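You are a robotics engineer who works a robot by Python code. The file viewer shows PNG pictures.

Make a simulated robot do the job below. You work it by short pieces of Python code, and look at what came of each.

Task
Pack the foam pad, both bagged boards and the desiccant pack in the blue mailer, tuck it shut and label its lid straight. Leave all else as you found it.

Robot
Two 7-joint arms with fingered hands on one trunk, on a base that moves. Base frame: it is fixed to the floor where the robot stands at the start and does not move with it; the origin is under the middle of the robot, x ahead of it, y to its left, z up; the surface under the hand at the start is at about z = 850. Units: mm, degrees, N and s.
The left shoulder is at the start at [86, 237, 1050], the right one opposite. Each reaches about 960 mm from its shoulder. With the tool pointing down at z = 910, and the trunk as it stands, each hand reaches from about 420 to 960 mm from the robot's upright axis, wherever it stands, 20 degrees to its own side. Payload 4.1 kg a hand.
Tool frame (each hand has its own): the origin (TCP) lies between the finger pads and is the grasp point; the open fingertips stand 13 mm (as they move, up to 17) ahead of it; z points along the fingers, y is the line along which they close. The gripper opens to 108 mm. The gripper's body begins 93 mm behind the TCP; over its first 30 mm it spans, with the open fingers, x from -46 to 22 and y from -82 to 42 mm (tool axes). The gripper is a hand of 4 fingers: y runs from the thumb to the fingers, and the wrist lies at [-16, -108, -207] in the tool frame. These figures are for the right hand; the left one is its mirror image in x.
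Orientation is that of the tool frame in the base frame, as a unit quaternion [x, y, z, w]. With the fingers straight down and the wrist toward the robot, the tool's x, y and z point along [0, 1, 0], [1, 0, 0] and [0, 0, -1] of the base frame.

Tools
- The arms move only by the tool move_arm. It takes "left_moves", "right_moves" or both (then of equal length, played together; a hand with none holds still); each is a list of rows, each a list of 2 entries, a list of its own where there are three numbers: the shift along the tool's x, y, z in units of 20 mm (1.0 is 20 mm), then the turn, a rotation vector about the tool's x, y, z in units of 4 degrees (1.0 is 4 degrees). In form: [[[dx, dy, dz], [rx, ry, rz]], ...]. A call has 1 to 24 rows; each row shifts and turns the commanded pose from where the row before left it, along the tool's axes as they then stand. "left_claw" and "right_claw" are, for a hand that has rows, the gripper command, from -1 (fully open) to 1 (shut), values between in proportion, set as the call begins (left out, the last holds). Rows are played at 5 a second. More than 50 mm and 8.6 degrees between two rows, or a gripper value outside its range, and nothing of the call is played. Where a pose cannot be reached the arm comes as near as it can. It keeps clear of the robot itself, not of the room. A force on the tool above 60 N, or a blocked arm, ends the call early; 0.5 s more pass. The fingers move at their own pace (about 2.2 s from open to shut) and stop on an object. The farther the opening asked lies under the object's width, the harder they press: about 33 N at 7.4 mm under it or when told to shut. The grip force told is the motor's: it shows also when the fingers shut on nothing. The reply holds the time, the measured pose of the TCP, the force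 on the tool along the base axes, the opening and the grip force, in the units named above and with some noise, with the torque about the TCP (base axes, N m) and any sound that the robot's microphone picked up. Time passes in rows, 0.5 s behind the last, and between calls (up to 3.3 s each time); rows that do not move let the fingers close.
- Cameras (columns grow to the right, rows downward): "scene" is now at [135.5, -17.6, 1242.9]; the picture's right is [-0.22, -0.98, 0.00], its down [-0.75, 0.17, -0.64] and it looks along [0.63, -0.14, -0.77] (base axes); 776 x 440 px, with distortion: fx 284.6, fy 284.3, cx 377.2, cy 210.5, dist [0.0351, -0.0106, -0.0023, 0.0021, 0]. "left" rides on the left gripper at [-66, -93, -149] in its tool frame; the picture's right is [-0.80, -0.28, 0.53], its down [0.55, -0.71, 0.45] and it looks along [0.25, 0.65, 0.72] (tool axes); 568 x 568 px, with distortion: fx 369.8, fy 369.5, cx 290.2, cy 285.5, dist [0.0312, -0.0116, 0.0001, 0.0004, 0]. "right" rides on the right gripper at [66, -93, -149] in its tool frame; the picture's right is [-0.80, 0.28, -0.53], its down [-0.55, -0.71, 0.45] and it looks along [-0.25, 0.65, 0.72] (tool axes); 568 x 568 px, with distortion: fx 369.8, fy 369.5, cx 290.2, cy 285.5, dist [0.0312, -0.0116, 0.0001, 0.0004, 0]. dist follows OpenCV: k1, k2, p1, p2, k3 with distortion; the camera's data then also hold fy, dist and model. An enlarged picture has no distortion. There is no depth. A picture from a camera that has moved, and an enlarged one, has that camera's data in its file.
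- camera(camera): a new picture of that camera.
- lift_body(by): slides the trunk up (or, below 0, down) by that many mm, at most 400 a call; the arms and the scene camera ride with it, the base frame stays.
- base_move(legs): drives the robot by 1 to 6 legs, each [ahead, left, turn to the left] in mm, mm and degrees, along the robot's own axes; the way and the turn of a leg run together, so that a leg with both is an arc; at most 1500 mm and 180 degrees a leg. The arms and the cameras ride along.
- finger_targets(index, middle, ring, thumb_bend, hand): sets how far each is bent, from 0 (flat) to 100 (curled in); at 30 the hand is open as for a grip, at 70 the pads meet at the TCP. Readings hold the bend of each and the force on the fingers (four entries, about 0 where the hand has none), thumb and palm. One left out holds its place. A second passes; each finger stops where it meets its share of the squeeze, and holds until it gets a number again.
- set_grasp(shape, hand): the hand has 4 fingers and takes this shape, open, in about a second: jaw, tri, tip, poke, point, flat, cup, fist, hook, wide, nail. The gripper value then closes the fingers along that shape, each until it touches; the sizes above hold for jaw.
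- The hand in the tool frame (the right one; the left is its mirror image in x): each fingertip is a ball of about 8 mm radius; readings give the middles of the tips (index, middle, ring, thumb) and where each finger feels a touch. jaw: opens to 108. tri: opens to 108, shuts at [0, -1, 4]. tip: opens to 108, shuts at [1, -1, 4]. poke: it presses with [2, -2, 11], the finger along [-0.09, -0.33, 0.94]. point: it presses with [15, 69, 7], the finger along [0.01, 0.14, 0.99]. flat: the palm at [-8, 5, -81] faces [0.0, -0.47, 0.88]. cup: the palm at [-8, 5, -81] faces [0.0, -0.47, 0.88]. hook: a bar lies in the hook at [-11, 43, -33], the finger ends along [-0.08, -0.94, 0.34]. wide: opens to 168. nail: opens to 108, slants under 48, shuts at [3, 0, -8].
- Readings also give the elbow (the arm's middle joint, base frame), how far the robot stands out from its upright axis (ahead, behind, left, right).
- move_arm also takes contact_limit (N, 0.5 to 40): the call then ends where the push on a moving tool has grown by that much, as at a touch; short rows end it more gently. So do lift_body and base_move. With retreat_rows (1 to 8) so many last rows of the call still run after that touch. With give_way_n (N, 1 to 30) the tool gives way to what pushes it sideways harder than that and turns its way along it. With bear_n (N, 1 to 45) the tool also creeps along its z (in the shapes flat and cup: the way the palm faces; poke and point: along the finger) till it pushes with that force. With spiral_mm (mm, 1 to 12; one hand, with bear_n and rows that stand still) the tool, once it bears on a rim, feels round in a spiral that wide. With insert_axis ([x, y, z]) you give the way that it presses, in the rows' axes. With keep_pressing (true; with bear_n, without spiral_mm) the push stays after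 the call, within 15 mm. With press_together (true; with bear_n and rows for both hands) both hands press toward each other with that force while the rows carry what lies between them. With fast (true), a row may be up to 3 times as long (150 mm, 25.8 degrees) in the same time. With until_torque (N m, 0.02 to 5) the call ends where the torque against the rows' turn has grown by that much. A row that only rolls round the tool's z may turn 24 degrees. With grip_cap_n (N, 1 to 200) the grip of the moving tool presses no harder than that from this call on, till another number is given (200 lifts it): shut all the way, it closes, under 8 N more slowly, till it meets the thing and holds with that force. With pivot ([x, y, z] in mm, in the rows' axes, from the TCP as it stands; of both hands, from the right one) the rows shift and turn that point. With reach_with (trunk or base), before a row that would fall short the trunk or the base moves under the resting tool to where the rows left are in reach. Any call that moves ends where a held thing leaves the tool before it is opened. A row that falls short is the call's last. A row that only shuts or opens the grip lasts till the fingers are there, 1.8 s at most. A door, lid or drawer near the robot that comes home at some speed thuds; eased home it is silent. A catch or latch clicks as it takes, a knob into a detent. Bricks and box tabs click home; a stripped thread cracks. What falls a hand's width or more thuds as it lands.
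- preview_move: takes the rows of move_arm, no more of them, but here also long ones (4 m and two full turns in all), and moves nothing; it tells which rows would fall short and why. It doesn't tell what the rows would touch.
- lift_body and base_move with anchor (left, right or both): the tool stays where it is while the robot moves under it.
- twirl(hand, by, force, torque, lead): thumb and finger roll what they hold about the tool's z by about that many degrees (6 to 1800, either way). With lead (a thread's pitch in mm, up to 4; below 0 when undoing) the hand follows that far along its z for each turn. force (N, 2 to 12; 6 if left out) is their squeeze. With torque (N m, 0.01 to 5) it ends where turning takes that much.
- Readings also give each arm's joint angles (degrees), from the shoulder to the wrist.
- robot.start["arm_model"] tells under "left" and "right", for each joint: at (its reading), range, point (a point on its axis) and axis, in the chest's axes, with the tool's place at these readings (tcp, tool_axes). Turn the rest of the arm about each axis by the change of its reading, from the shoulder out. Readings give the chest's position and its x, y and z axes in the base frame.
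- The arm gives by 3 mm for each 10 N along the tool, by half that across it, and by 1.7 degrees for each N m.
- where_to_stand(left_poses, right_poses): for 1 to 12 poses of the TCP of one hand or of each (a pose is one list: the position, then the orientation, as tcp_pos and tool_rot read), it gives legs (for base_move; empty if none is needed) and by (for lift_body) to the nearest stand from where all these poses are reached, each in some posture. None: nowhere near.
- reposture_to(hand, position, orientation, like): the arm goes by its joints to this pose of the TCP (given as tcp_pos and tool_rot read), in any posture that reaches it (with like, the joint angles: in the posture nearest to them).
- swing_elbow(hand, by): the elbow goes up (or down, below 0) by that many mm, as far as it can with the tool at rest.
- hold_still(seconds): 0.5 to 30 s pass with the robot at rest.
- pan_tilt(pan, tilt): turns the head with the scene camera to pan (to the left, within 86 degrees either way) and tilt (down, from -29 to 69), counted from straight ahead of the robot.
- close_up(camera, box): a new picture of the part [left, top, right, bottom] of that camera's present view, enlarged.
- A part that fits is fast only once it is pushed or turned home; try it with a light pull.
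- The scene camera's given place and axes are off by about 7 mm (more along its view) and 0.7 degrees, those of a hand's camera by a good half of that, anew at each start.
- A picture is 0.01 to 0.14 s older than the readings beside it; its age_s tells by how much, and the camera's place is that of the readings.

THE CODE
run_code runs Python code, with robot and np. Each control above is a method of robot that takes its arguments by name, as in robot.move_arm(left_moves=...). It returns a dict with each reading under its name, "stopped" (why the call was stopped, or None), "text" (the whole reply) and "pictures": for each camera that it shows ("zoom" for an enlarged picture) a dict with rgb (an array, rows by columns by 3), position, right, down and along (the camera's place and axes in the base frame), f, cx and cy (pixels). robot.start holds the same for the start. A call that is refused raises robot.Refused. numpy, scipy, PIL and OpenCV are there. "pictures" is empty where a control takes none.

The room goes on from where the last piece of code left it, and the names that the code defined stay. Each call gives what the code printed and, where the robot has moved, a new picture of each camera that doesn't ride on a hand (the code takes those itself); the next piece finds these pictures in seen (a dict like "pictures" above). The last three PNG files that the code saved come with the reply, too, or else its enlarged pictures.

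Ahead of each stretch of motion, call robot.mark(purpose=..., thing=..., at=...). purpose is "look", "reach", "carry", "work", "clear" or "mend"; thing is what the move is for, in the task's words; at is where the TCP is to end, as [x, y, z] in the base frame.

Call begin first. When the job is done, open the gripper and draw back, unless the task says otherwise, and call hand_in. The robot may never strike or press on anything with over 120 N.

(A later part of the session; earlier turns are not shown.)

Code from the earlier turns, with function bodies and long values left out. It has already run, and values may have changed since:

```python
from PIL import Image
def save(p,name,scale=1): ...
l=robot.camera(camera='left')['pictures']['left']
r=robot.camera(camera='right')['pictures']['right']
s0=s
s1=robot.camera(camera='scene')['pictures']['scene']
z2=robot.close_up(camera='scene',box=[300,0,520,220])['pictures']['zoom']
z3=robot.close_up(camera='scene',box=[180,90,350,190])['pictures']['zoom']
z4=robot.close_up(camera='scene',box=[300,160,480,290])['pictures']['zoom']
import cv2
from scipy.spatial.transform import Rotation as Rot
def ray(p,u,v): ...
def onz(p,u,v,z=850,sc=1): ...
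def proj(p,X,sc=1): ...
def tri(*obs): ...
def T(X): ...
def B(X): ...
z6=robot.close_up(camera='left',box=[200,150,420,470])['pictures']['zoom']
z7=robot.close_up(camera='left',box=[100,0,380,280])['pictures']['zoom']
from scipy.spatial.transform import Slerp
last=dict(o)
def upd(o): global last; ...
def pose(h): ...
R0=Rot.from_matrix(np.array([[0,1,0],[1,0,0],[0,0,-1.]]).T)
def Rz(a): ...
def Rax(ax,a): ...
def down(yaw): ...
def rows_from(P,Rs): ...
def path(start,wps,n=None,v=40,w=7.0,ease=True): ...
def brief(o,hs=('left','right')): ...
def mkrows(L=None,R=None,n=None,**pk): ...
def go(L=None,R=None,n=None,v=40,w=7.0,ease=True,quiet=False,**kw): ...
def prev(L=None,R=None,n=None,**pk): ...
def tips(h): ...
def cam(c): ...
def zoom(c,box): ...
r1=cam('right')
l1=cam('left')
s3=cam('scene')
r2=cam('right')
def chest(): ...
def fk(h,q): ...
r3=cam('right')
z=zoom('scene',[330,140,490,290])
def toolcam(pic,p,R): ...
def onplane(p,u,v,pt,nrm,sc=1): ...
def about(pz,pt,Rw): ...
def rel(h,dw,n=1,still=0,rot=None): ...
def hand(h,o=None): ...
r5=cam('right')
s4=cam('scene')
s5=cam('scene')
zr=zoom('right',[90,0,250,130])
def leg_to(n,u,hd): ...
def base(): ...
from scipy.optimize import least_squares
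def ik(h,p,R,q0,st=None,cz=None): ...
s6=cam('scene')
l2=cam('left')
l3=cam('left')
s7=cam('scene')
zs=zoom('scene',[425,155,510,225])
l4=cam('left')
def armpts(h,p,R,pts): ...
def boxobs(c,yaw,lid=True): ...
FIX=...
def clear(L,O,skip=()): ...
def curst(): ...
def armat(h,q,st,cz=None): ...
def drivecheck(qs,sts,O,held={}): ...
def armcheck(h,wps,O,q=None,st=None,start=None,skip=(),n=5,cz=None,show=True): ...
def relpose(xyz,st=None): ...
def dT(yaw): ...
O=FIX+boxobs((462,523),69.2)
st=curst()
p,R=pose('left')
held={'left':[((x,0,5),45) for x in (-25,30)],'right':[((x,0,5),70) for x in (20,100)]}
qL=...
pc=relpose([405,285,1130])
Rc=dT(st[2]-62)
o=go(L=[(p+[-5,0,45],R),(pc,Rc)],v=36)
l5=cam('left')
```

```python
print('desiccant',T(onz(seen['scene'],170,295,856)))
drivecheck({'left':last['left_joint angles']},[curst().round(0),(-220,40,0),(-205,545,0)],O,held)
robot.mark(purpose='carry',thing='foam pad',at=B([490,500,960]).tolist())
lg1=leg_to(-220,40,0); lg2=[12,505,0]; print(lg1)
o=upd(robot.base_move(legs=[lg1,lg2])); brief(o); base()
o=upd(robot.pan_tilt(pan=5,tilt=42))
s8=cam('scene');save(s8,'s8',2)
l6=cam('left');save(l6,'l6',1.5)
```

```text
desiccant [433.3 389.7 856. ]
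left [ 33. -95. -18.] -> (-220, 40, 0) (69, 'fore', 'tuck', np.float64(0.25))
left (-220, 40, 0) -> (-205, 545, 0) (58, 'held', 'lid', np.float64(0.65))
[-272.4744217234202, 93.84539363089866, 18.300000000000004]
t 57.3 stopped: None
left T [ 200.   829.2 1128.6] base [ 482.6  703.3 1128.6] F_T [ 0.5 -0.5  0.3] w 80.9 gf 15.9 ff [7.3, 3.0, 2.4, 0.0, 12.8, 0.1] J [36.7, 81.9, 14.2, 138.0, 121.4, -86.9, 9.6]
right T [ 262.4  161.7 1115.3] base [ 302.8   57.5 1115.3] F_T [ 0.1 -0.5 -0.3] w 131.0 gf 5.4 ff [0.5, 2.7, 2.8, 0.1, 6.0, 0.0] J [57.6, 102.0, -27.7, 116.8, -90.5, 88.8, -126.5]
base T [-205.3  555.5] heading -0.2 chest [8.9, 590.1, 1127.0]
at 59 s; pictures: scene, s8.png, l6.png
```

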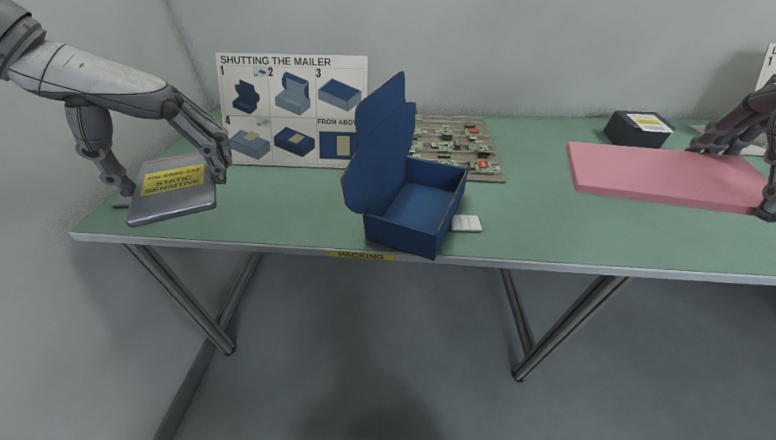

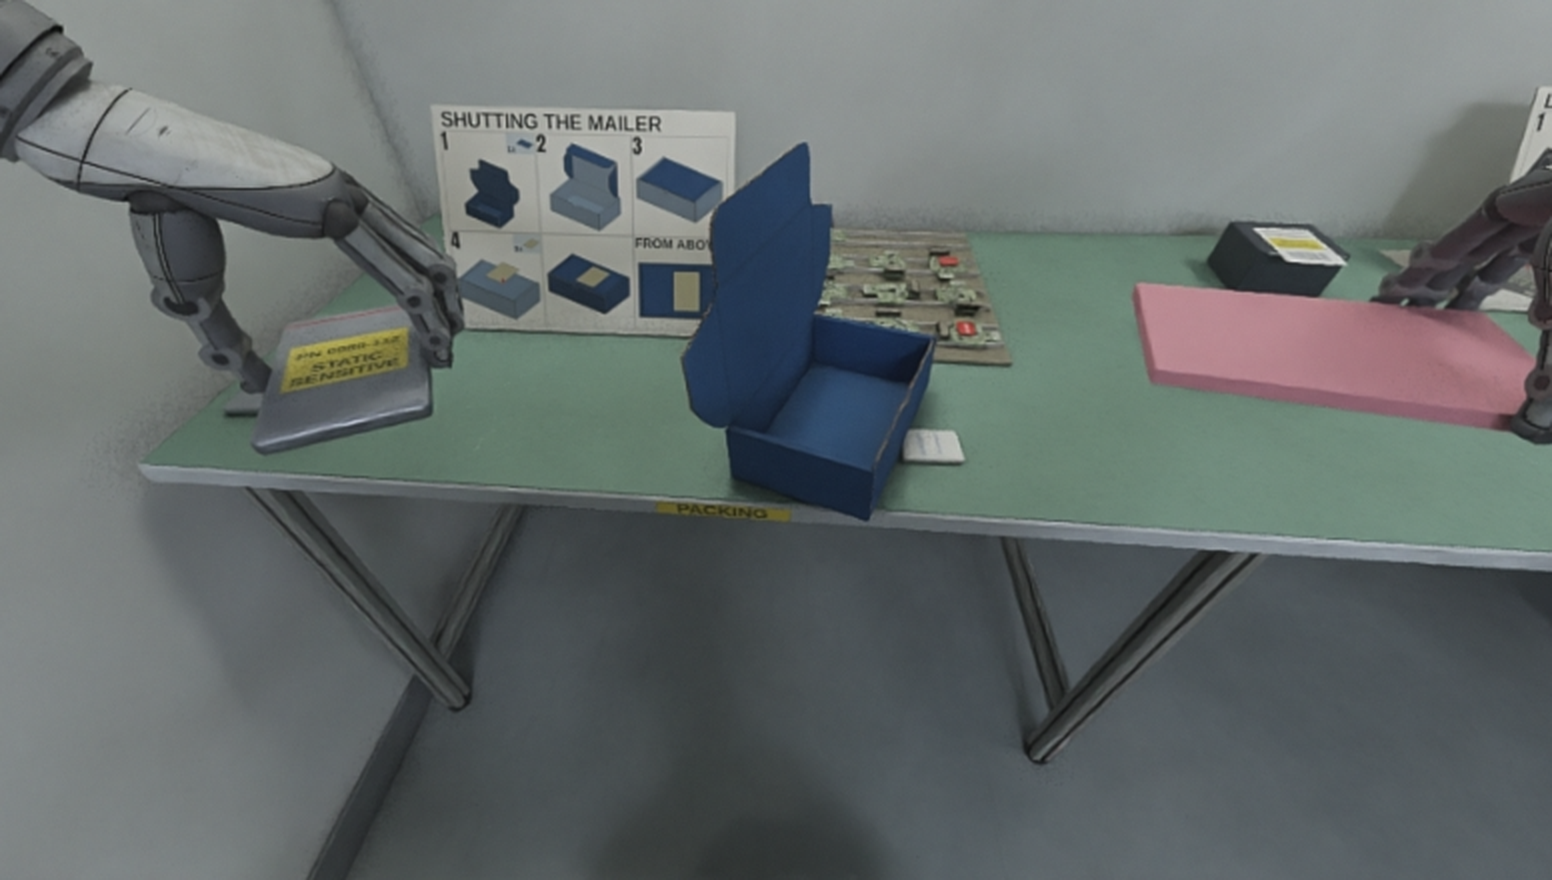

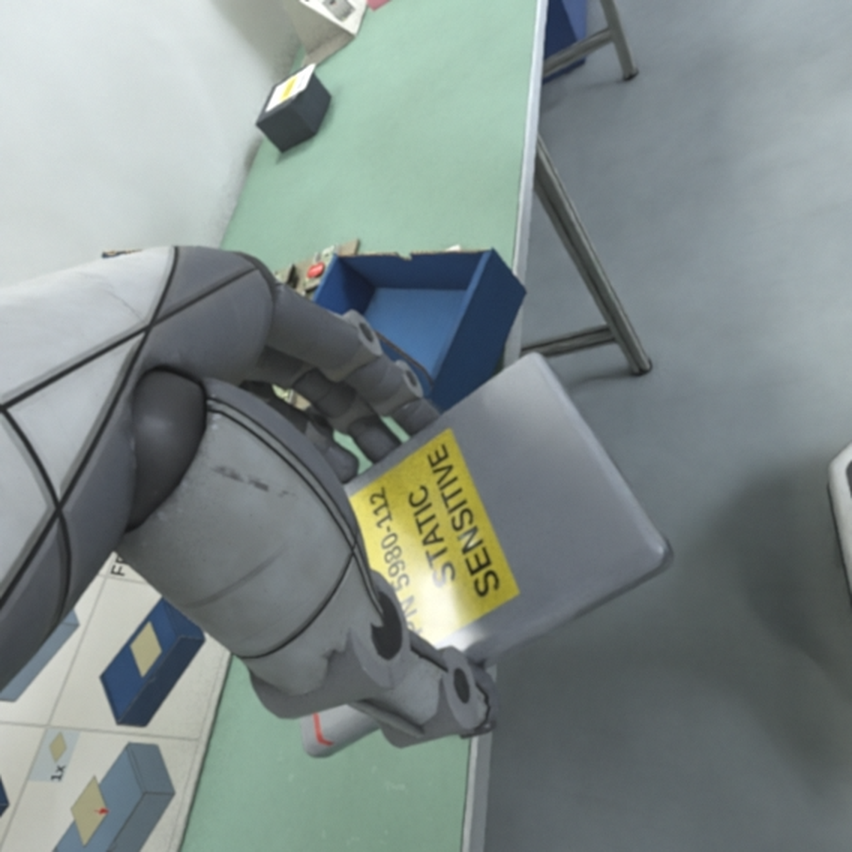

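```python
hand('left',o);hand('right',o)
zc=zoom('scene',[210,45,380,175]);save(zc,'zc',1.5)
zb=zoom('scene',[325,60,505,275]);save(zb,'zb',1.8)
zl=zoom('left',[190,140,370,290]);save(zl,'zl',1.5)
```

```text
left jaw tips [[-9.7, 45.3, 4.8], [8.6, 46.6, 4.4], [25.6, 45.4, -0.3], [5.8, -49.9, 3.7]] bend [42.0, 42.0, 42.0, 39.0] touch [[-10.0, 40.0, 4.6], [9.8, 40.0, 3.6], [25.9, 40.5, 0.2], [6.3, -45.2, 3.8]]
 [[212.8, 784.7, 1123.7], [229.5, 792.1, 1124.1], [244.0, 801.2, 1128.8], [181.7, 876.0, 1124.8]]
right fingers tips [[9.2, 71.7, -1.7], [-9.0, 68.9, 3.3], [-27.6, 69.6, -7.2], [-9.2, -73.2, -3.8]] bend [25.0, 26.0, 26.0, 0.0] touch [[8.5, 62.9, -6.1], [-8.9, 63.7, 3.1], [-28.0, 63.9, -6.7], [-9.4, -66.8, -5.4]]
 [[333.2, 147.5, 1111.7], [324.4, 131.2, 1106.9], [319.8, 113.2, 1117.4], [190.6, 176.4, 1124.5]]
at 59 s; pictures: zc.png, zb.png, zl.png
```

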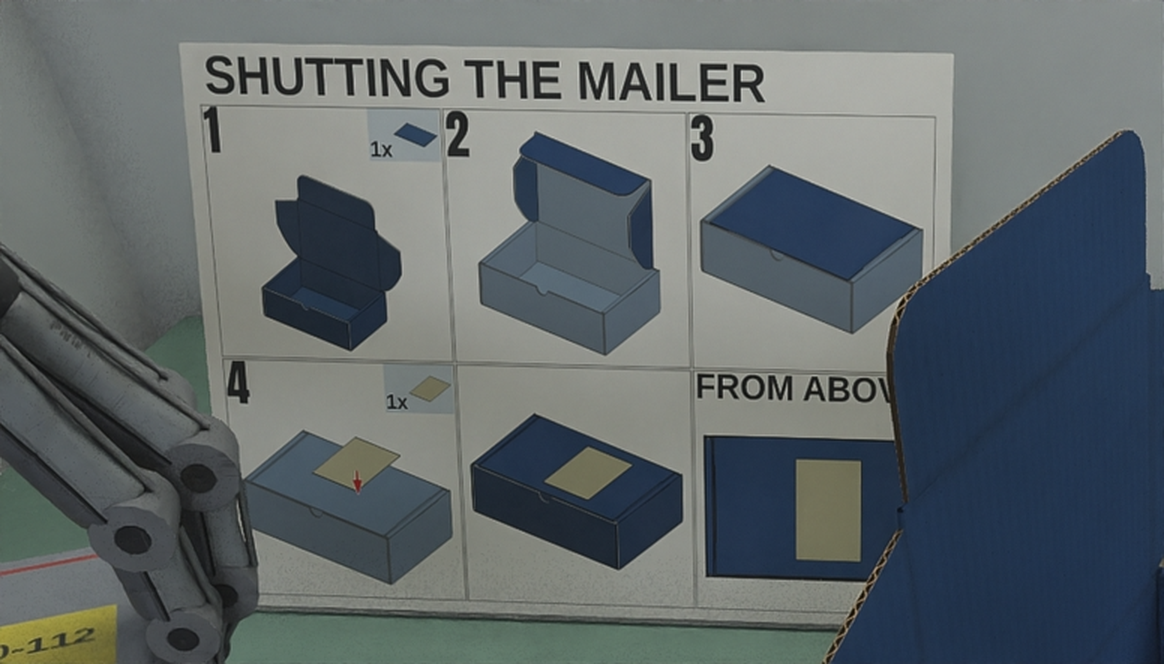

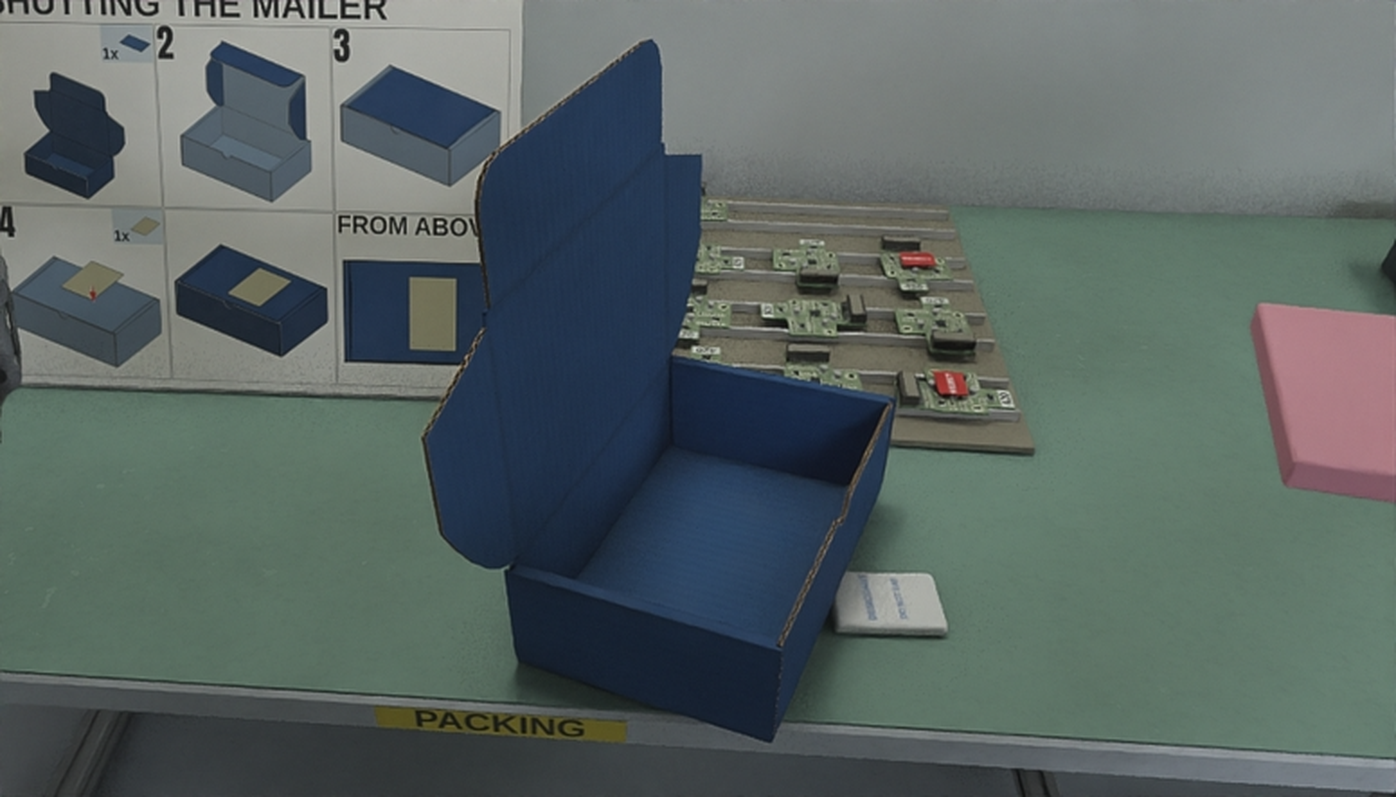

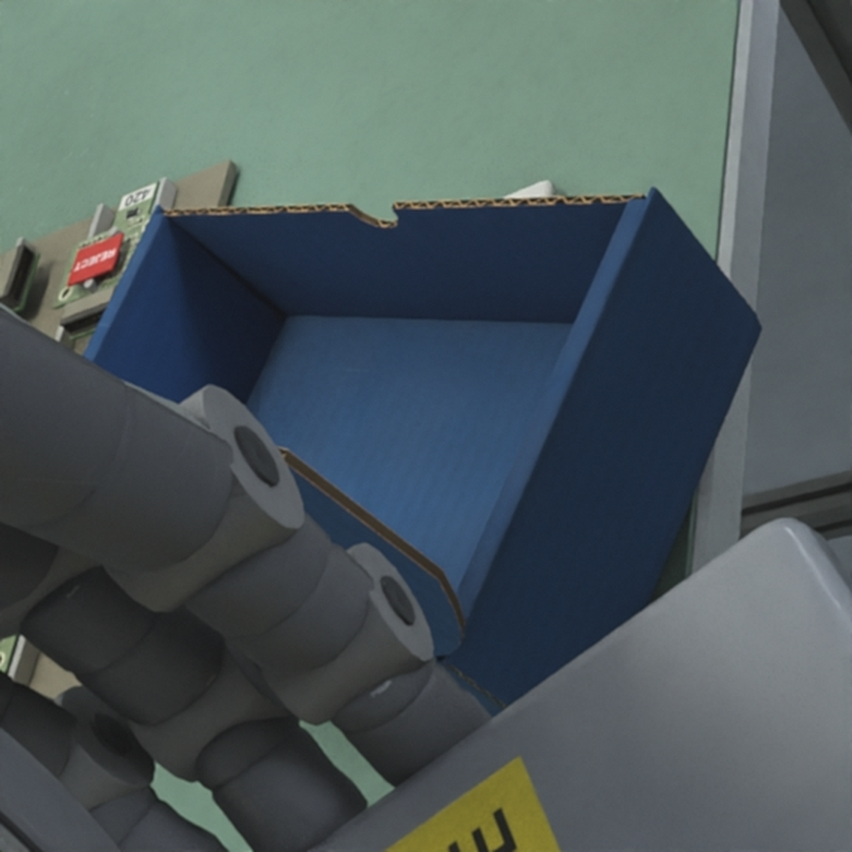

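```python
for nm,a,b in [('FL top',(781,650),(654,187)),('FL bot',(773,742),(762,327)),('FR top',(893,401),(159,207)),('FR floor in',(846,487),(287,316)),('notch',(841,519),(388,227)),('flapL tip',(423,438),(283,451))]:
    X,e=tri((zb,*a,1.8),(zl,*b,1.5)); print(nm,T(X),e)
for zt in (926,930):
    print(zt,[T(onz(zb,*q,zt,1.8))[:2] for q in [(781,650),(893,401),(672,355),(505,570)]],[T(onz(zl,*q,zt,1.5))[:2] for q in [(654,187),(159,207)]])
print('bot',[T(onz(zb,*q,850,1.8))[:2] for q in [(773,742),(518,661)]],T(onz(zl,762,327,850,1.5)))
print('floor',[T(onz(zb,*q,853,1.8))[:2] for q in [(672,446),(846,487)]],T(onz(zl,287,316,853,1.5)))
print('desic',[T(onz(zb,*q,858,1.8))[:2] for q in [(836,629),(948,631),(932,573)]])
print('tips L in scene',proj(s8,tips('left'),2).tolist());print('tips R in scene',proj(s8,tips('right'),2).tolist())
r6=cam('right');save(r6,'r6',1.5)
p,R=pose('right')
X,e=tri((s8,1136,283,2),(r6,110,173,1.5));print('foam far-left top in tool',R.inv().apply(X-p),e)
zf=zoom('scene',[550,110,776,240]);save(zf,'zf',1.5)
```

```text
FL top [304.3 480.4 947.2] [2.1, 2.1]
FL bot [303.7 475.  873.4] [3.2, 3.2]
FR top [528.6 392.1 948.4] [2.7, 2.7]
FR floor in [499.4 416.9 898.1] [3.5, 3.5]
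notch [420.9 435.7 935.3] [3.6, 3.6]
flapL tip [ 321.3  653.4 1056.7] [0.4, 0.4]
926 [array([327.1, 475.3]), array([567.7, 381. ]), array([615.5, 532.8]), array([377.1, 627.4])] [array([315.2, 457. ]), array([553.3, 362.7])]
930 [array([323.3, 476.1]), array([561.6, 382.8]), array([608.9, 533.1]), array([372.8, 626.8])] [array([312.7, 461.8]), array([548.2, 368.6])]
bot [array([326.1, 469.4]), array([376.7, 622. ])] [312.1 454.5 850. ]
floor [array([603.6, 527.6]), array([563. , 400.5])] [541.6 366.2 853. ]
desic [array([411.9, 425.5]), array([415.6, 355.9]), array([468.7, 356.4])]
tips L in scene [[435.0779518482831, 363.0574820754203], [436.38412783036597, 346.6680894637431], [431.05278162842404, 327.6365331590485], [257.4914969256607, 384.4750916319565]]
tips R in scene [[1375.9478431829875, 315.78253447128503], [1404.9871502837018, 328.98763956718966], [1450.2816261372532, 320.5985354181151], [1528.0518474179967, 437.9091508904223]]
foam far-left top in tool [157.2  61.5   2.9] [5.4, 5.4]
at 59 s; pictures: r6.png, zf.png
```

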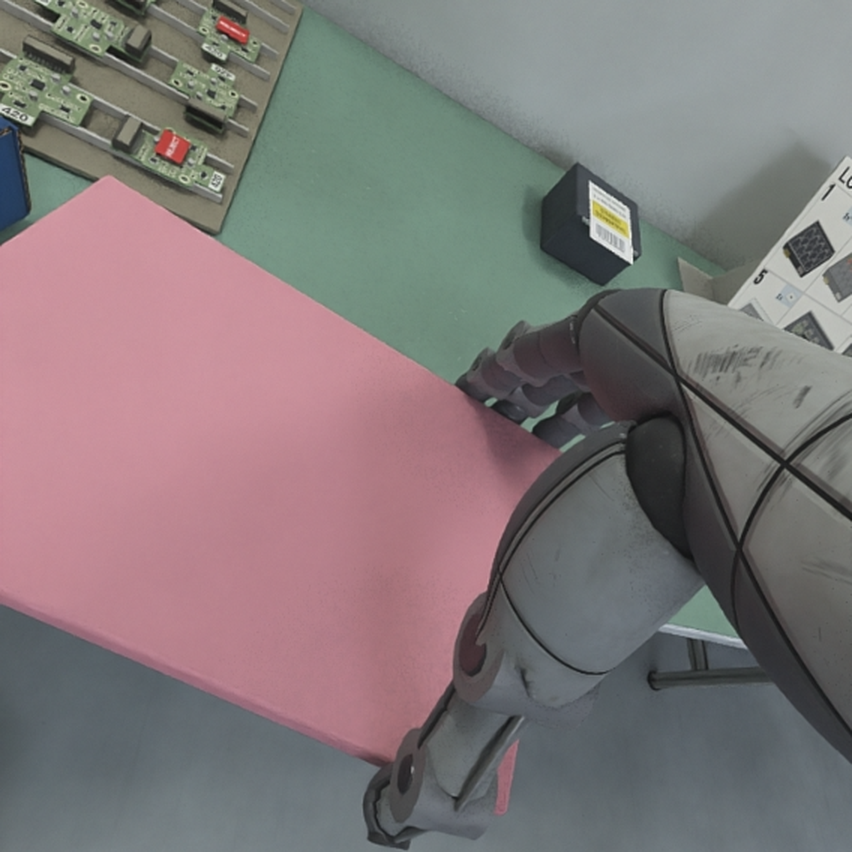

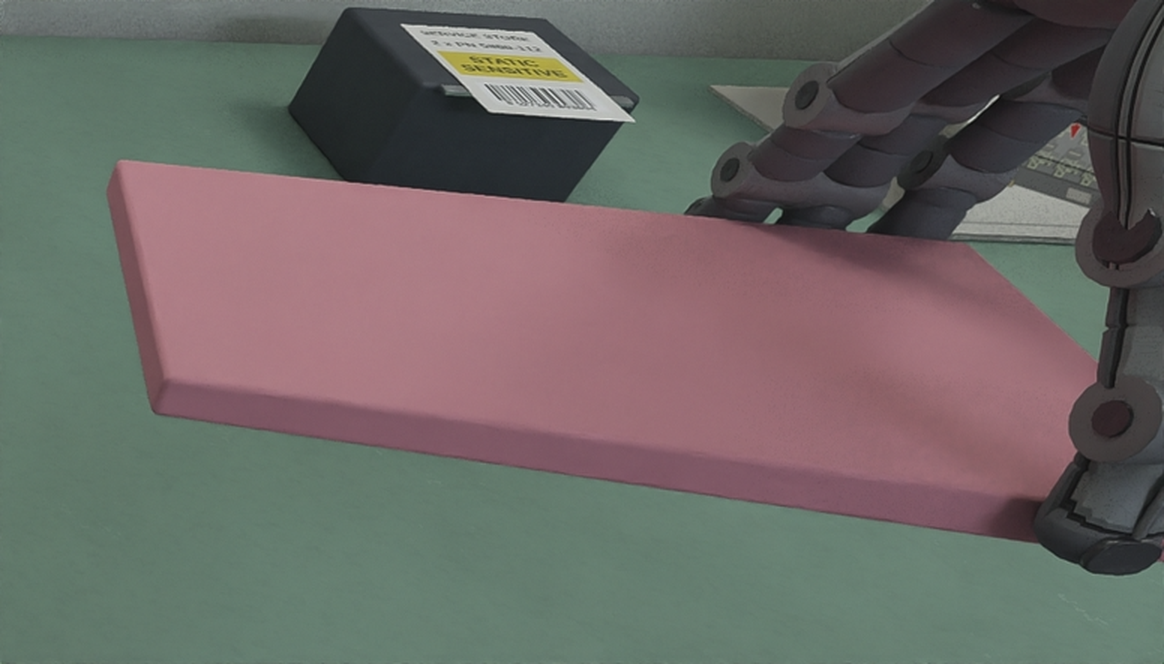

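```python
OB=[]  # (name, camera, pic, u, v, scale)
def add(nm,*obs):
    for c,p,u,v,sc in obs: OB.append((nm,c,p,(u+.5)/sc-.5,(v+.5)/sc-.5,sc))
S_,L_,R_='scene','left','right'
add('rackNR',(S_,s0,613,297,2),(S_,s1,1080,460,2),(S_,s3,181,559,2),(S_,s5,1039,428,2),(S_,s6,513,401,2),(S_,s7,543,488,2),(S_,zb,1033,452,1.8),(L_,l1,514,412,1.5),(R_,r6,218,233,1.5),(L_,zl,231,161,1.5),(S_,s4,138,521,2))
add('rackFR',(S_,s0,693,122,2),(S_,s1,1275,328,2),(S_,s3,230,315,2),(S_,s5,1211,299,2),(S_,s6,652,250,2),(S_,s7,662,321,2),(R_,r,428,238,1.5),(L_,l1,287,277,1.5),(S_,s4,203,280,2))
add('labNR',(S_,z3,962,253,1.5),(S_,zs,727,443,1.5),(L_,l3,425,50,1.5),(R_,r1,513,136,1.5),(S_,zf,635,122,1.5),(R_,r6,633,264,1.5))
add('labNL',(S_,z3,757,294,1.5),(S_,zs,425,395,1.5),(L_,l3,464,103,1.5),(R_,r1,428,55,1.5),(R_,r5,293,171,1),(S_,zf,490,113,1.5),(R_,r6,590,236,1.5),(R_,r,741,826,1.5))
add('labFL',(S_,z3,695,164,1.5),(S_,zs,460,170,1.5),(L_,l3,281,256,1.5),(R_,r1,485,27,1.5),(R_,r5,337,122,1),(S_,zf,401,24,1.5),(R_,r6,589,180,1.5))
add('labFR',(S_,z3,882,131,1.5),(S_,zs,732,207,1.5),(L_,l3,269,187,1.5),(R_,r1,555,97,1.5),(R_,r5,386,167,1),(S_,zf,545,32,1.5))
add('b1',(S_,z3,174,421,1.5),(R_,zr,400,178,1.5))
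add('b2',(S_,z3,353,382,1.5),(R_,zr,644,397,1.5),(L_,l3,411,547,1.5))
add('b3',(S_,z3,366,441,1.5),(R_,zr,522,475,1.5),(L_,l3,505,490,1.5))
add('b4',(S_,z3,179,482,1.5),(R_,zr,254,241,1.5),(L_,l3,577,646,1.5))
add('f1',(S_,s3,648,459,2),(S_,s0,978,388,2),(S_,z4,250,348,1.5),(R_,r1,83,295,1.5),(R_,r2,102,236,1.5),(R_,r3,111,127,1.5),(S_,z,183,309,1.5))
add('f2',(S_,s3,817,388,2),(S_,s0,1217,402,2),(S_,z4,680,169,1.5),(R_,r1,455,531,1.5),(R_,r2,501,503,1.5),(S_,z,577,154,1.5))
add('mFRb',(S_,z2,497,604,1.5),(L_,l,550,665,1.5),(L_,z6,576,780,1.5),(S_,s5,717,391,2))
add('mBRb',(S_,z2,657,538,1.5),(L_,l,531,391,1.5),(L_,z6,541,292,1.5),(S_,s0,364,308,2))
add('mFLt',(S_,z2,332,388,1.5),(L_,l,104,671,1.5),(S_,s5,599,259,2))
add('mBRt',(S_,z2,668,454,1.5),(L_,z6,437,165,1.5))
add('mflap',(S_,z2,752,310,1.5),(L_,z7,549,59,1.5))
add('tFLt',(S_,zb,781,650,1.8),(L_,zl,654,187,1.5))
add('tFLb',(S_,zb,773,742,1.8),(L_,zl,762,327,1.5))
add('tFRt',(S_,zb,893,401,1.8),(L_,zl,159,207,1.5))
add('tflap',(S_,zb,423,438,1.8),(L_,zl,283,451,1.5))
add('cardR',(S_,s6,1197,379,2),(L_,l2,380,248,1.5),(S_,s7,1145,467,2),(S_,s4,791,232,2),(L_,l3,385,75,1.5))
add('tray',(S_,s6,1368,415,2),(L_,l2,478,78,1.5),(S_,s7,1277,521,2),(S_,s4,891,217,2))
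ZK={'mFRb':850.5,'mBRb':850.5,'tFLb':850.5,'f1':862,'f2':862,'b2':863,'b3':863,'cardR':851.5}
def corr(p,c,x=None):
    x=CAL[c] if x is None else x
    M=np.stack([p['right'],p['down'],p['along']],1); u_,_,vt=np.linalg.svd(M); M=u_@vt
    q=dict(p); q['position']=np.array(p['position'])+M@x[:3]; M2=M@Rot.from_rotvec(np.radians(x[3:])).as_matrix()
    q['right'],q['down'],q['along']=M2.T; return q
KNOWN=[]
def bundle(verbose=True):
    names=sorted({o[0] for o in OB}); X0={}
    for nm in names: X0[nm]=tri(*[(o[2],o[3],o[4]) for o in OB if o[0]==nm])[0]
    cams=['scene','left','right']
    sg={'scene':np.array([4,4,7,.5,.5,.5]),'left':np.array([2.5,2.5,4,.3,.3,.3]),'right':np.array([2.5,2.5,4,.3,.3,.3])}
    def res(x,lab=False):
        C={c:x[6*i:6*i+6] for i,c in enumerate(cams)}; X={nm:x[18+3*i:21+3*i] for i,nm in enumerate(names)}
        rr=[]
        for nm,c,p,u,v,sc in OB:
            q=corr(p,c,C[c]); d=np.linalg.norm(X[nm]-q['position'])
            sig=np.hypot(1.5/sc,0.8*p['f']/d)
            rr.append((proj(q,X[nm])[0]-[u,v])/sig)
        if lab: return rr
        for c,p,Xk,u,v,sc,sig in KNOWN: rr.append((proj(corr(p,c,C[c]),Xk,sc)[0]-[u,v])/sig)
        for c in cams: rr.append(C[c]/sg[c])
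        for nm,zk in ZK.items(): rr.append([(X[nm][2]-zk)/1.0])
        return np.concatenate(rr)
    s=least_squares(res,np.r_[np.zeros(18),np.concatenate([X0[n_] for n_ in names])],loss='soft_l1',x_scale='jac',max_nfev=30)
    C={c:s.x[6*i:6*i+6] for i,c in enumerate(cams)}; X={nm:T(s.x[18+3*i:21+3*i]) for i,nm in enumerate(names)}
    rr=np.array(res(s.x,True))
    if verbose:
        print({c:C[c].round(2).tolist() for c in C}); print('rms',np.sqrt((rr**2).mean()))
        for o_,e in zip(OB,rr):
            if np.abs(e).max()>2.2: print('  out',o_[0],o_[1],round(o_[3]*o_[5]),round(o_[4]*o_[5]),e)
    return C,X
CAL,PX=bundle()
for k,v in PX.items(): print(k,v)
```

```text
{'scene': [-0.51, -2.44, -0.1, -0.93, -0.02, 0.27], 'left': [2.14, 2.05, 6.28, -0.41, -0.18, 0.17], 'right': [1.44, -1.24, -4.04, 0.02, -0.5, 0.24]}
rms 0.8972862489591247
  out rackNR scene 512 400 [4.  1.2]
  out rackNR scene 542 488 [3.  0.3]
  out rackNR left 514 412 [-4.1 -0.4]
  out rackFR right 428 238 [ 0.4 -2.7]
  out labFR scene 545 32 [-5.8 -0.1]
b1 [905.6  54.  861.2]
b2 [900.  -11.3 862.7]
b3 [852.9  -8.9 862.3]
b4 [855.7  55.7 862.8]
cardR [ 778.3 -448.6  851.3]
f1 [ 506.1 -117.8  862.2]
f2 [ 514.6 -315.9  862.4]
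labFL [ 886.2 -158.8  924.8]
labFR [ 879.8 -235.1  925.2]
labNL [ 773.2 -149.6  923.8]
labNR [ 766.6 -225.   924. ]
mBRb [549.1 506.7 850.1]
mBRt [550.5 507.2 924.5]
mFLt [394.3 761.3 920.6]
mFRb [391.9 508.2 850.6]
mflap [ 549.4  455.1 1050.1]
rackFR [1012.8  252.9  851. ]
rackNR [601.2 256.1 849.1]
tFLb [311.6 469.8 851.8]
tFLt [309.3 478.5 934. ]
tFRt [538.  387.7 932.8]
tflap [ 323.8  654.7 1049.1]
tray [ 642.8 -499.4  915. ]
at 59 s; pictures: none, as the robot has not moved
```

```python
OB=[o_ for o_ in OB if not (o_[0]=='labFR' and o_[2] is zf)]
ST={id(p):1 for p in (s6,s7,l2,l3,l4,zs)}; ST.update({id(p):2 for p in (s8,zb,zl,l6,r6,zf)})
def stn(p): return p.get('st',ST.get(id(p),0))
def shift(q,s3_):
    Rr=Rz(s3_[2]); q=dict(q); c=q.get('_c',q['position']*[1,1,0])
    q['position']=q['position']+[s3_[0],s3_[1],0]+ (Rr.apply(q['position']-s3_c)-(q['position']-s3_c))
    for k in ('right','down','along'): q[k]=Rr.apply(q[k])
    return q
SC={0:np.zeros(3),1:B([33,-95,0]),2:B([-205,555,0])}
def bundle(verbose=True,ss=(6,6,.5)):
    global s3_c
    names=sorted({o[0] for o in OB}); X0={}
    for nm in names: X0[nm]=tri(*[(o[2],o[3],o[4]) for o in OB if o[0]==nm])[0]
    cams=['scene','left','right']; ns=len(SC)-1; k0=18+3*ns
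    sg={'scene':np.array([4,4,7,.5,.5,.5]),'left':np.array([2.5,2.5,4,.3,.3,.3]),'right':np.array([2.5,2.5,4,.3,.3,.3])}
    def res(x,lab=False):
        global s3_c
        C={c:x[6*i:6*i+6] for i,c in enumerate(cams)}; X={nm:x[k0+3*i:k0+3+3*i] for i,nm in enumerate(names)}
        rr=[];cache={}
        for nm,c,p,u,v,sc in OB:
            if id(p) not in cache:
                q=corr(p,c,C[c]); k=stn(p)
                if k: s3_c=SC[k]; q=shift(q,x[15+3*k:18+3*k])
                cache[id(p)]=q
            q=cache[id(p)]; d=np.linalg.norm(X[nm]-q['position'])
            sig=np.hypot(1.5/sc,0.8*p['f']/d)
            rr.append((proj(q,X[nm])[0]-[u,v])/sig)
        if lab: return rr
        for c,p,Xk,u,v,sc,sig in KNOWN: rr.append((proj(corr(p,c,C[c]),Xk,sc)[0]-[u,v])/sig)
        for c in cams: rr.append(C[c]/sg[c])
        rr.append(x[18:k0]/np.tile(ss,ns))
        for nm,zk in ZK.items(): rr.append([(X[nm][2]-zk)/1.0])
        return np.concatenate(rr)
    s=least_squares(res,np.r_[np.zeros(k0),np.concatenate([X0[n_] for n_ in names])],loss='soft_l1',x_scale='jac',max_nfev=60)
    C={c:s.x[6*i:6*i+6] for i,c in enumerate(cams)}; X={nm:T(s.x[k0+3*i:k0+3+3*i]) for i,nm in enumerate(names)}
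    rr=np.array(res(s.x,True))
    if verbose:
        print({c:C[c].round(2).tolist() for c in C},'stands',s.x[18:k0].round(2).tolist()); print('rms',np.sqrt((rr**2).mean()))
        for o_,e in zip(OB,rr):
            if np.abs(e).max()>1.8: print('  out',o_[0],o_[1],round(o_[3]*o_[5]),round(o_[4]*o_[5]),e)
    return C,X
CAL,PX=bundle()
for k,v in PX.items(): print(k,v)
def mark_pts(p,pts,name,sc=1.5,col=(255,0,0)):
    im=cv2.resize(p['rgb'],None,fx=sc,fy=sc,interpolation=cv2.INTER_CUBIC).copy()
    for u,v in proj(p,pts,sc): cv2.drawMarker(im,(int(round(u)),int(round(v))),col,cv2.MARKER_CROSS,12,1)
    Image.fromarray(im).save(name+'.png')
zt=zoom('scene',[90,120,250,230]); mark_pts(corr(zt,'scene'),tips('left'),'zt')
zt2=zoom('left',[200,230,360,520]); mark_pts(corr(zt2,'left'),tips('left'),'zt2')
zt3=zoom('right',[220,200,420,568]); mark_pts(corr(zt3,'right'),tips('right'),'zt3')
```

```text
{'scene': [0.11, -0.82, 0.85, -0.81, -0.13, 0.23], 'left': [3.13, 2.95, 5.56, -0.43, -0.28, 0.17], 'right': [1.77, -0.9, -4.38, 0.08, -0.64, 0.2]} stands [-1.96, -4.77, 0.3, -7.99, -6.56, 0.36]
rms 0.6812839427429336
  out rackNR scene 512 400 [2.9 0.9]
  out rackNR scene 542 488 [2.  0.3]
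  out rackNR left 514 412 [-2.3 -1.1]
  out rackFR right 428 238 [ 0.2 -3. ]
  out f1 right 111 127 [0.2 1.9]
  out f2 scene 577 154 [1.9 0.7]
  out mFLt scene 598 258 [-0.7 -1.9]
  out tFLb scene 773 742 [1.4 2. ]
  out tFLb left 762 327 [-0.5  1.8]
b1 [904.4  54.9 861.7]
b2 [899.2 -10.4 862.8]
b3 [852.1  -8.  862.5]
b4 [854.5  56.4 863.3]
cardR [ 780.  -448.3  851.2]
f1 [ 505.7 -117.4  862.1]
f2 [ 514.5 -315.2  862.2]
labFL [ 886.1 -158.1  924.8]
labFR [ 881.1 -234.2  924.7]
labNL [ 773.  -149.4  923.8]
labNR [ 766.9 -224.8  923.9]
mBRb [547.7 506.3 850.2]
mBRt [548.1 506.  925.5]
mFLt [392.9 760.1 921.1]
mFRb [390.7 507.6 850.7]
mflap [ 547.2  454.1 1050.2]
rackFR [1012.6  254.4  850.6]
rackNR [597.2 254.8 850.4]
tFLb [306.9 464.9 851.8]
tFLt [304.8 473.3 933.3]
tFRt [534.  384.5 932.8]
tflap [ 318.4  649.5 1048.1]
tray [ 644.  -499.   915.1]
at 59 s; pictures: zt.png, zt2.png, zt3.png
```

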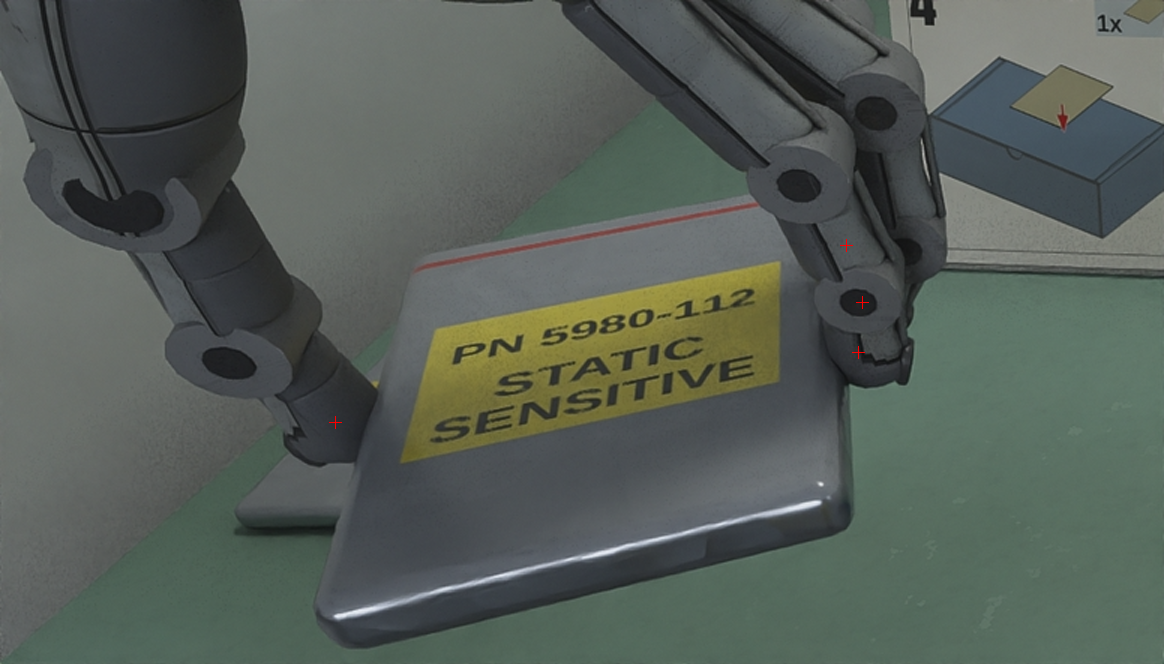

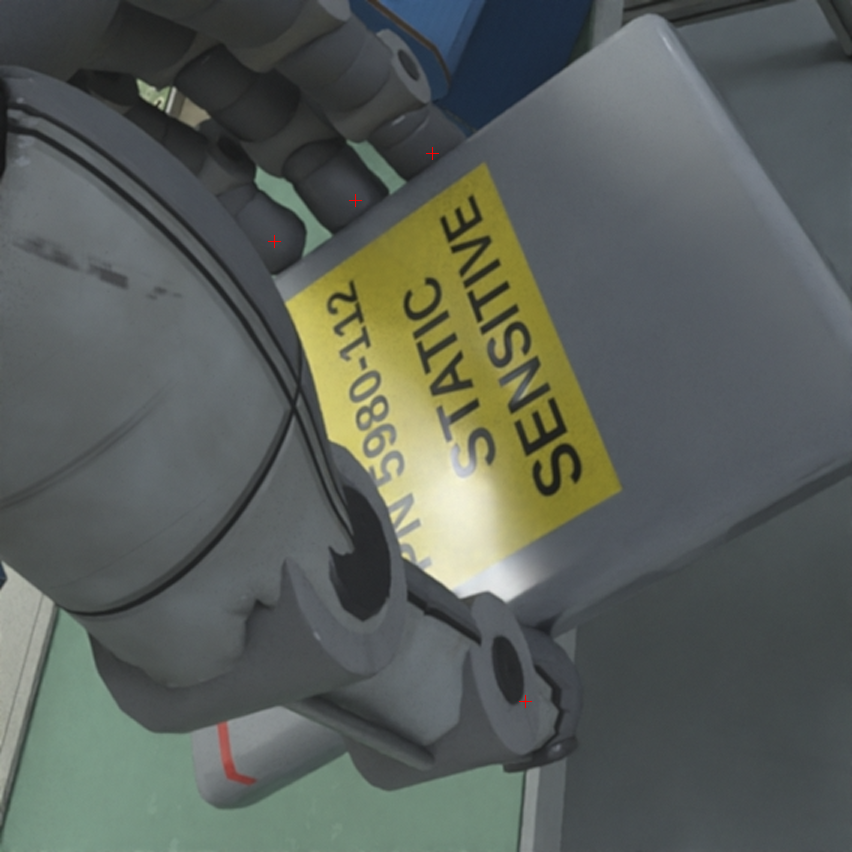

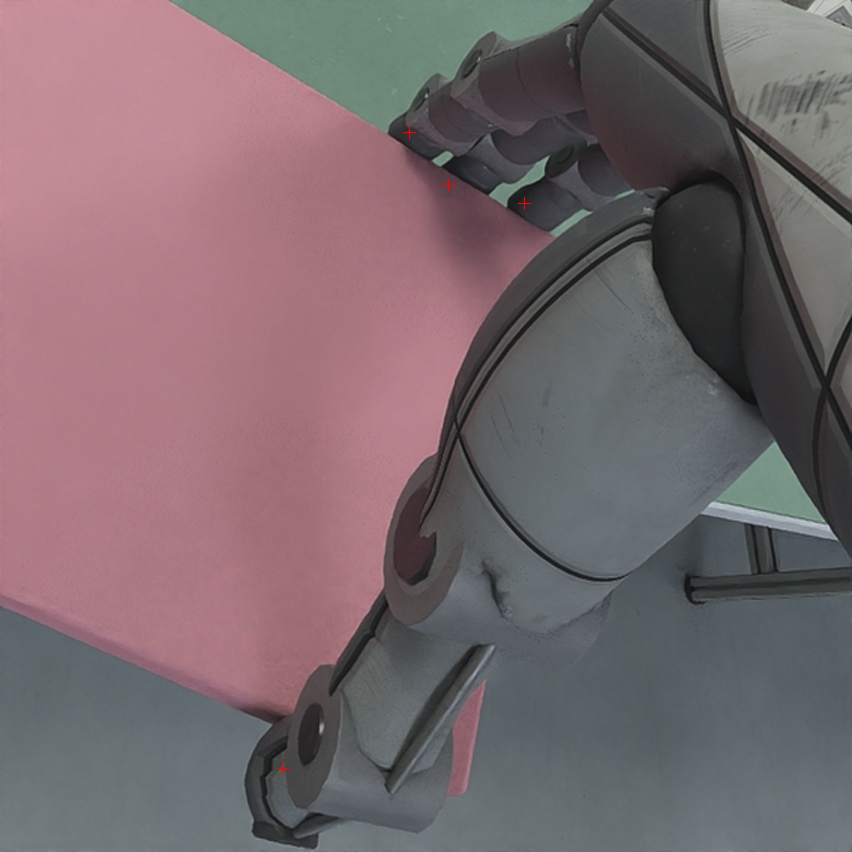

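```python
ZK.pop('tFLb')
CAL,PX=bundle()
for k in PX:
    if k[0] in 'mt' or k.startswith('lab'): print(k,PX[k])
_cam,_zoom=cam,zoom
def cam(c): return corr(_cam(c),c)
def zoom(c,box): return corr(_zoom(c,box),c)
zbc,zlc=corr(zb,'scene'),corr(zl,'left')
# box frame: x toward the back wall, y to its left, z up; origin in the middle of the underside
def boxpts(D,L,H):
    return dict(FLt=[-D/2,L/2,H],FRt=[-D/2,-L/2,H],BLt=[D/2,L/2,H],BRt=[D/2,-L/2,H],FLb=[-D/2,L/2,0],FRb=[-D/2,-L/2,0],BLb=[D/2,L/2,0],BRb=[D/2,-L/2,0],
                FRi=[-D/2+3,-L/2+10,3],BRi=[D/2-3,-L/2+10,3],FLi=[-D/2+3,L/2-10,3],BLi=[D/2-3,L/2-10,3],notch=[-D/2,0,H-11])
def fitbox(obs,x0,dims=None,flat=False):
    def unpack(x):
        d=dims if dims else x[6:9]
        return np.array([x[0],x[1],850.5 if flat else x[2]]),Rz(x[3])*(Rot.identity() if flat else Rot.from_rotvec(np.radians([x[4],x[5],0]))),d
    def f(x):
        c,Rm,d=unpack(x); P=boxpts(*d)
        return np.concatenate([(proj(p,B(c+Rm.apply(P[nm])),sc)[0]-[u,v])*np.linalg.norm(B(c)-p['position'])/(p['f']*sc) for nm,p,u,v,sc in obs]+[1e-3*(x-x0)])
    s=least_squares(f,np.array(x0,float)); print('fit',s.x.round(1),'rms mm',np.sqrt((s.fun[:2*len(obs)]**2).mean()).round(2)); return unpack(s.x)
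ob=[('FLt',zbc,781,650,1.8),('FRt',zbc,893,401,1.8),('BRt',zbc,674,353,1.8),('BLt',zbc,505,570,1.8),('FLb',zbc,773,742,1.8),('BLb',zbc,518,661,1.8),('BRi',zbc,672,446,1.8),
    ('FLt',zlc,654,187,1.5),('FRt',zlc,159,207,1.5),('FLb',zlc,762,327,1.5),('FRi',zlc,287,316,1.5)]
bc,bR,bd=fitbox(ob,[462,510,850,69,0,0,157,252,75])
print({k:(bc+bR.apply(v)).round(1).tolist() for k,v in boxpts(*bd).items()})
zd=zoom('scene',[420,190,500,270]);save(zd,'zd',1.5)
```

```text
{'scene': [-0.17, -1.62, 0.48, -0.85, -0.06, 0.29], 'left': [2.4, 2.98, 6.09, -0.25, -0.16, 0.12], 'right': [2.36, -0.9, -4.61, 0.02, -0.61, 0.23]} stands [-1.81, -4.85, 0.29, -7.23, -7.17, 0.38]
rms 0.6393010331238486
  out rackNR scene 512 400 [2.6 0.9]
  out rackNR scene 542 488 [1.9 0.4]
  out rackNR left 514 412 [-2. -1.]
  out rackFR right 428 238 [ 0.3 -2.8]
  out f1 right 111 127 [0.2 2. ]
  out f2 scene 577 154 [2.  0.7]
labFL [ 886.1 -159.1  925.1]
labFR [ 880.9 -235.2  925. ]
labNL [ 773.  -150.2  924.2]
labNR [ 766.7 -225.7  924.3]
mBRb [549.  506.3 850.2]
mBRt [549.6 506.4 925.1]
mFLt [394.4 761.3 920.1]
mFRb [391.7 507.8 850.6]
mflap [ 549.   454.8 1050.1]
tFLb [303.9 467.4 859.4]
tFLt [304.5 473.1 935.2]
tFRt [532.8 384.3 934.5]
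tflap [ 318.7  648.9 1049.1]
tray [ 643.4 -499.6  915.8]
fit [451.  501.8 855.3  68.    0.4   3.5 158.6 248.5  74.3] rms mm 0.96
{'FLt': [308.4, 478.9, 935.2], 'FRt': [538.8, 385.9, 933.5], 'BLt': [367.6, 625.8, 925.4], 'BRt': [598.0, 532.8, 923.7], 'FLb': [306.2, 474.9, 861.1], 'FRb': [536.6, 381.9, 859.3], 'BLb': [365.4, 621.7, 851.3], 'BRb': [595.8, 528.7, 849.5], 'FRi': [528.5, 388.6, 862.2], 'BRi': [585.5, 529.8, 852.8], 'FLi': [316.7, 474.1, 863.8], 'BLi': [373.6, 615.3, 854.4], 'notch': [423.3, 431.8, 923.4]}
at 59 s; pictures: zd.png
```

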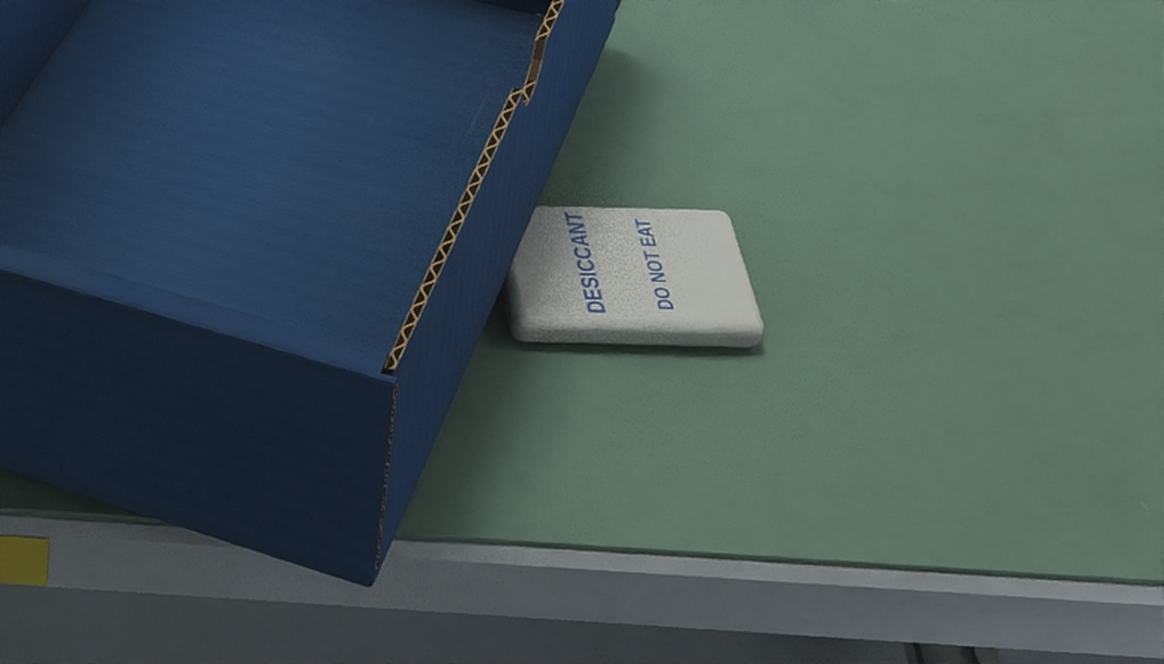

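```python
zfc,r6c=corr(zf,'scene'),corr(r6,'right')
p,R=pose('right')
FD=np.array([199,129,12.])
def fpts(): return dict(FLt=FD/2*[1,1,-1],NLt=FD/2*[1,-1,-1],NLb=FD/2*[1,-1,1],FRt=FD/2*[-1,1,-1],NRt=FD/2*[-1,-1,-1],FLb=FD/2*[1,1,1])
ob=[('FLt',zfc,117,159,1.5),('NLt',zfc,161,379,1.5),('NLb',zfc,154,415,1.5),('FRt',zfc,969,244,1.5),('FLt',r6c,108,175,1.5),('NRt',r6c,508,802,1.5)]
def f(x):
    Rm=Rot.from_rotvec(np.radians(x[3:6])); P=fpts()
    rr=[(proj(pc_,p+R.apply(x[:3]+Rm.apply(P[nm])),sc)[0]-[u,v])*np.linalg.norm(p-pc_['position'])/(pc_['f']*sc) for nm,pc_,u,v,sc in ob]
    loc=lambda t: Rm.inv().apply(np.array(t)-x[:3])
    rr.append([loc([-8.9,63.7,0])[1]-FD[1]/2, loc([-9.4,-66,-5])[1]+FD[1]/2])
    return np.concatenate(rr)
s_=least_squares(f,[58,-2,0,0,-5,0]); print(s_.x,s_.fun)
fo_c,fo_R=s_.x[:3],Rot.from_rotvec(np.radians(s_.x[3:6]))
# foam frame in the box frame: foam x -> box +y (its left), foam y -> box +x, foam z down
def foam_pose(theta,xoff,yend,zend,roll=0):
    Rf=Rax([1,0,0],-theta)*Rax([0,1,0],roll)*R0
    c=np.array([xoff,yend,zend])-Rf.apply([FD[0]/2,0,FD[2]/2])
    Rt=Rf*fo_R.inv(); pt=c-Rt.apply(fo_c)
    return pt,Rt
def b2w(pt,Rt): return B(bc+bR.apply(pt)), Rz(-20.9)*bR*Rt
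tp=np.array(last['right_fingertips'])
for th_ in (26,29,32):
    pt,Rt=foam_pose(th_,-2,105,4); print(th_,'tcp',pt,'tips in box frame',(pt+Rt.apply(tp)).round(1).tolist(),'z axis',Rt.apply([0,0,1]).round(2))
O=FIX+boxobs(bc,68)
w1=b2w(*foam_pose(22,-25,85,115)); w2=b2w(*foam_pose(29,-4,100,70)); w3=b2w(*foam_pose(29,-3,103,4))
armcheck('right',[w1,w2,w3],O,skip=('mailer',))
prev(R=[w1,w2,w3])
```

```text
[58.  -1.4  4.5 -0.5 -4.9 -0.9] [-0.1  1.1  2.1 -0.8 -1.7  0.6 -0.2 -0.7  0.4 -0.8 -0.8  1.4 -0.5 -1.1]
26 tcp [ -1.5 -34.3  78.1] tips in box frame [[70.3, -26.5, 76.2], [67.2, -45.2, 78.1], [67.6, -58.8, 94.6], [-74.9, -40.1, 85.1]] z axis [-0.  -0.4 -0.9]
29 tcp [ -1.5 -30.2  85.3] tips in box frame [[70.3, -22.5, 83.0], [67.2, -41.1, 85.9], [67.6, -53.8, 103.0], [-74.9, -35.7, 92.6]] z axis [-0.  -0.4 -0.9]
32 tcp [ -1.5 -25.8  92.2] tips in box frame [[70.3, -18.2, 89.6], [67.2, -36.6, 93.4], [67.6, -48.4, 111.2], [-74.9, -30.9, 99.8]] z axis [-0.  -0.5 -0.9]
right T [ 502.   466.7 1035.2] q [ 120.   51. -119.   94.  -90.   25. -171.] err 58.7 elbow [ 175.  185. 1363.] (-17, 'fing', 'tuck')
right T [ 486.8  493.6 1006.2] q [ 123.   45. -125.   94.  -90.   19. -171.] err 53.1 elbow [ 182.  225. 1375.] (-27, 'knuckle', 'tuck')
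right T [482.4 492.  940.3] q [ 120.   41. -130.   92.  -90.   13. -171.] err 27.7 elbow [ 203.  244. 1352.] (-22, 'fing', 'lid')
17 rows: right hand would fall short: row 9, 10, 11, 12, 13 (row 9: joint 7 at its end (1 is at the shoulder); short by 24.0 mm and 6.0 degrees; another posture of the arm reaches the last pose; with reach_with the robot looks for a place from which the rows are in reach)
right fingertips at the last pose, as now bent (base frame): [[669.0, 345.0, 933.0], [680.0, 330.0, 937.0], [690.0, 322.0, 953.0], [580.0, 231.0, 952.0]]
at 59 s; pictures: scene
```

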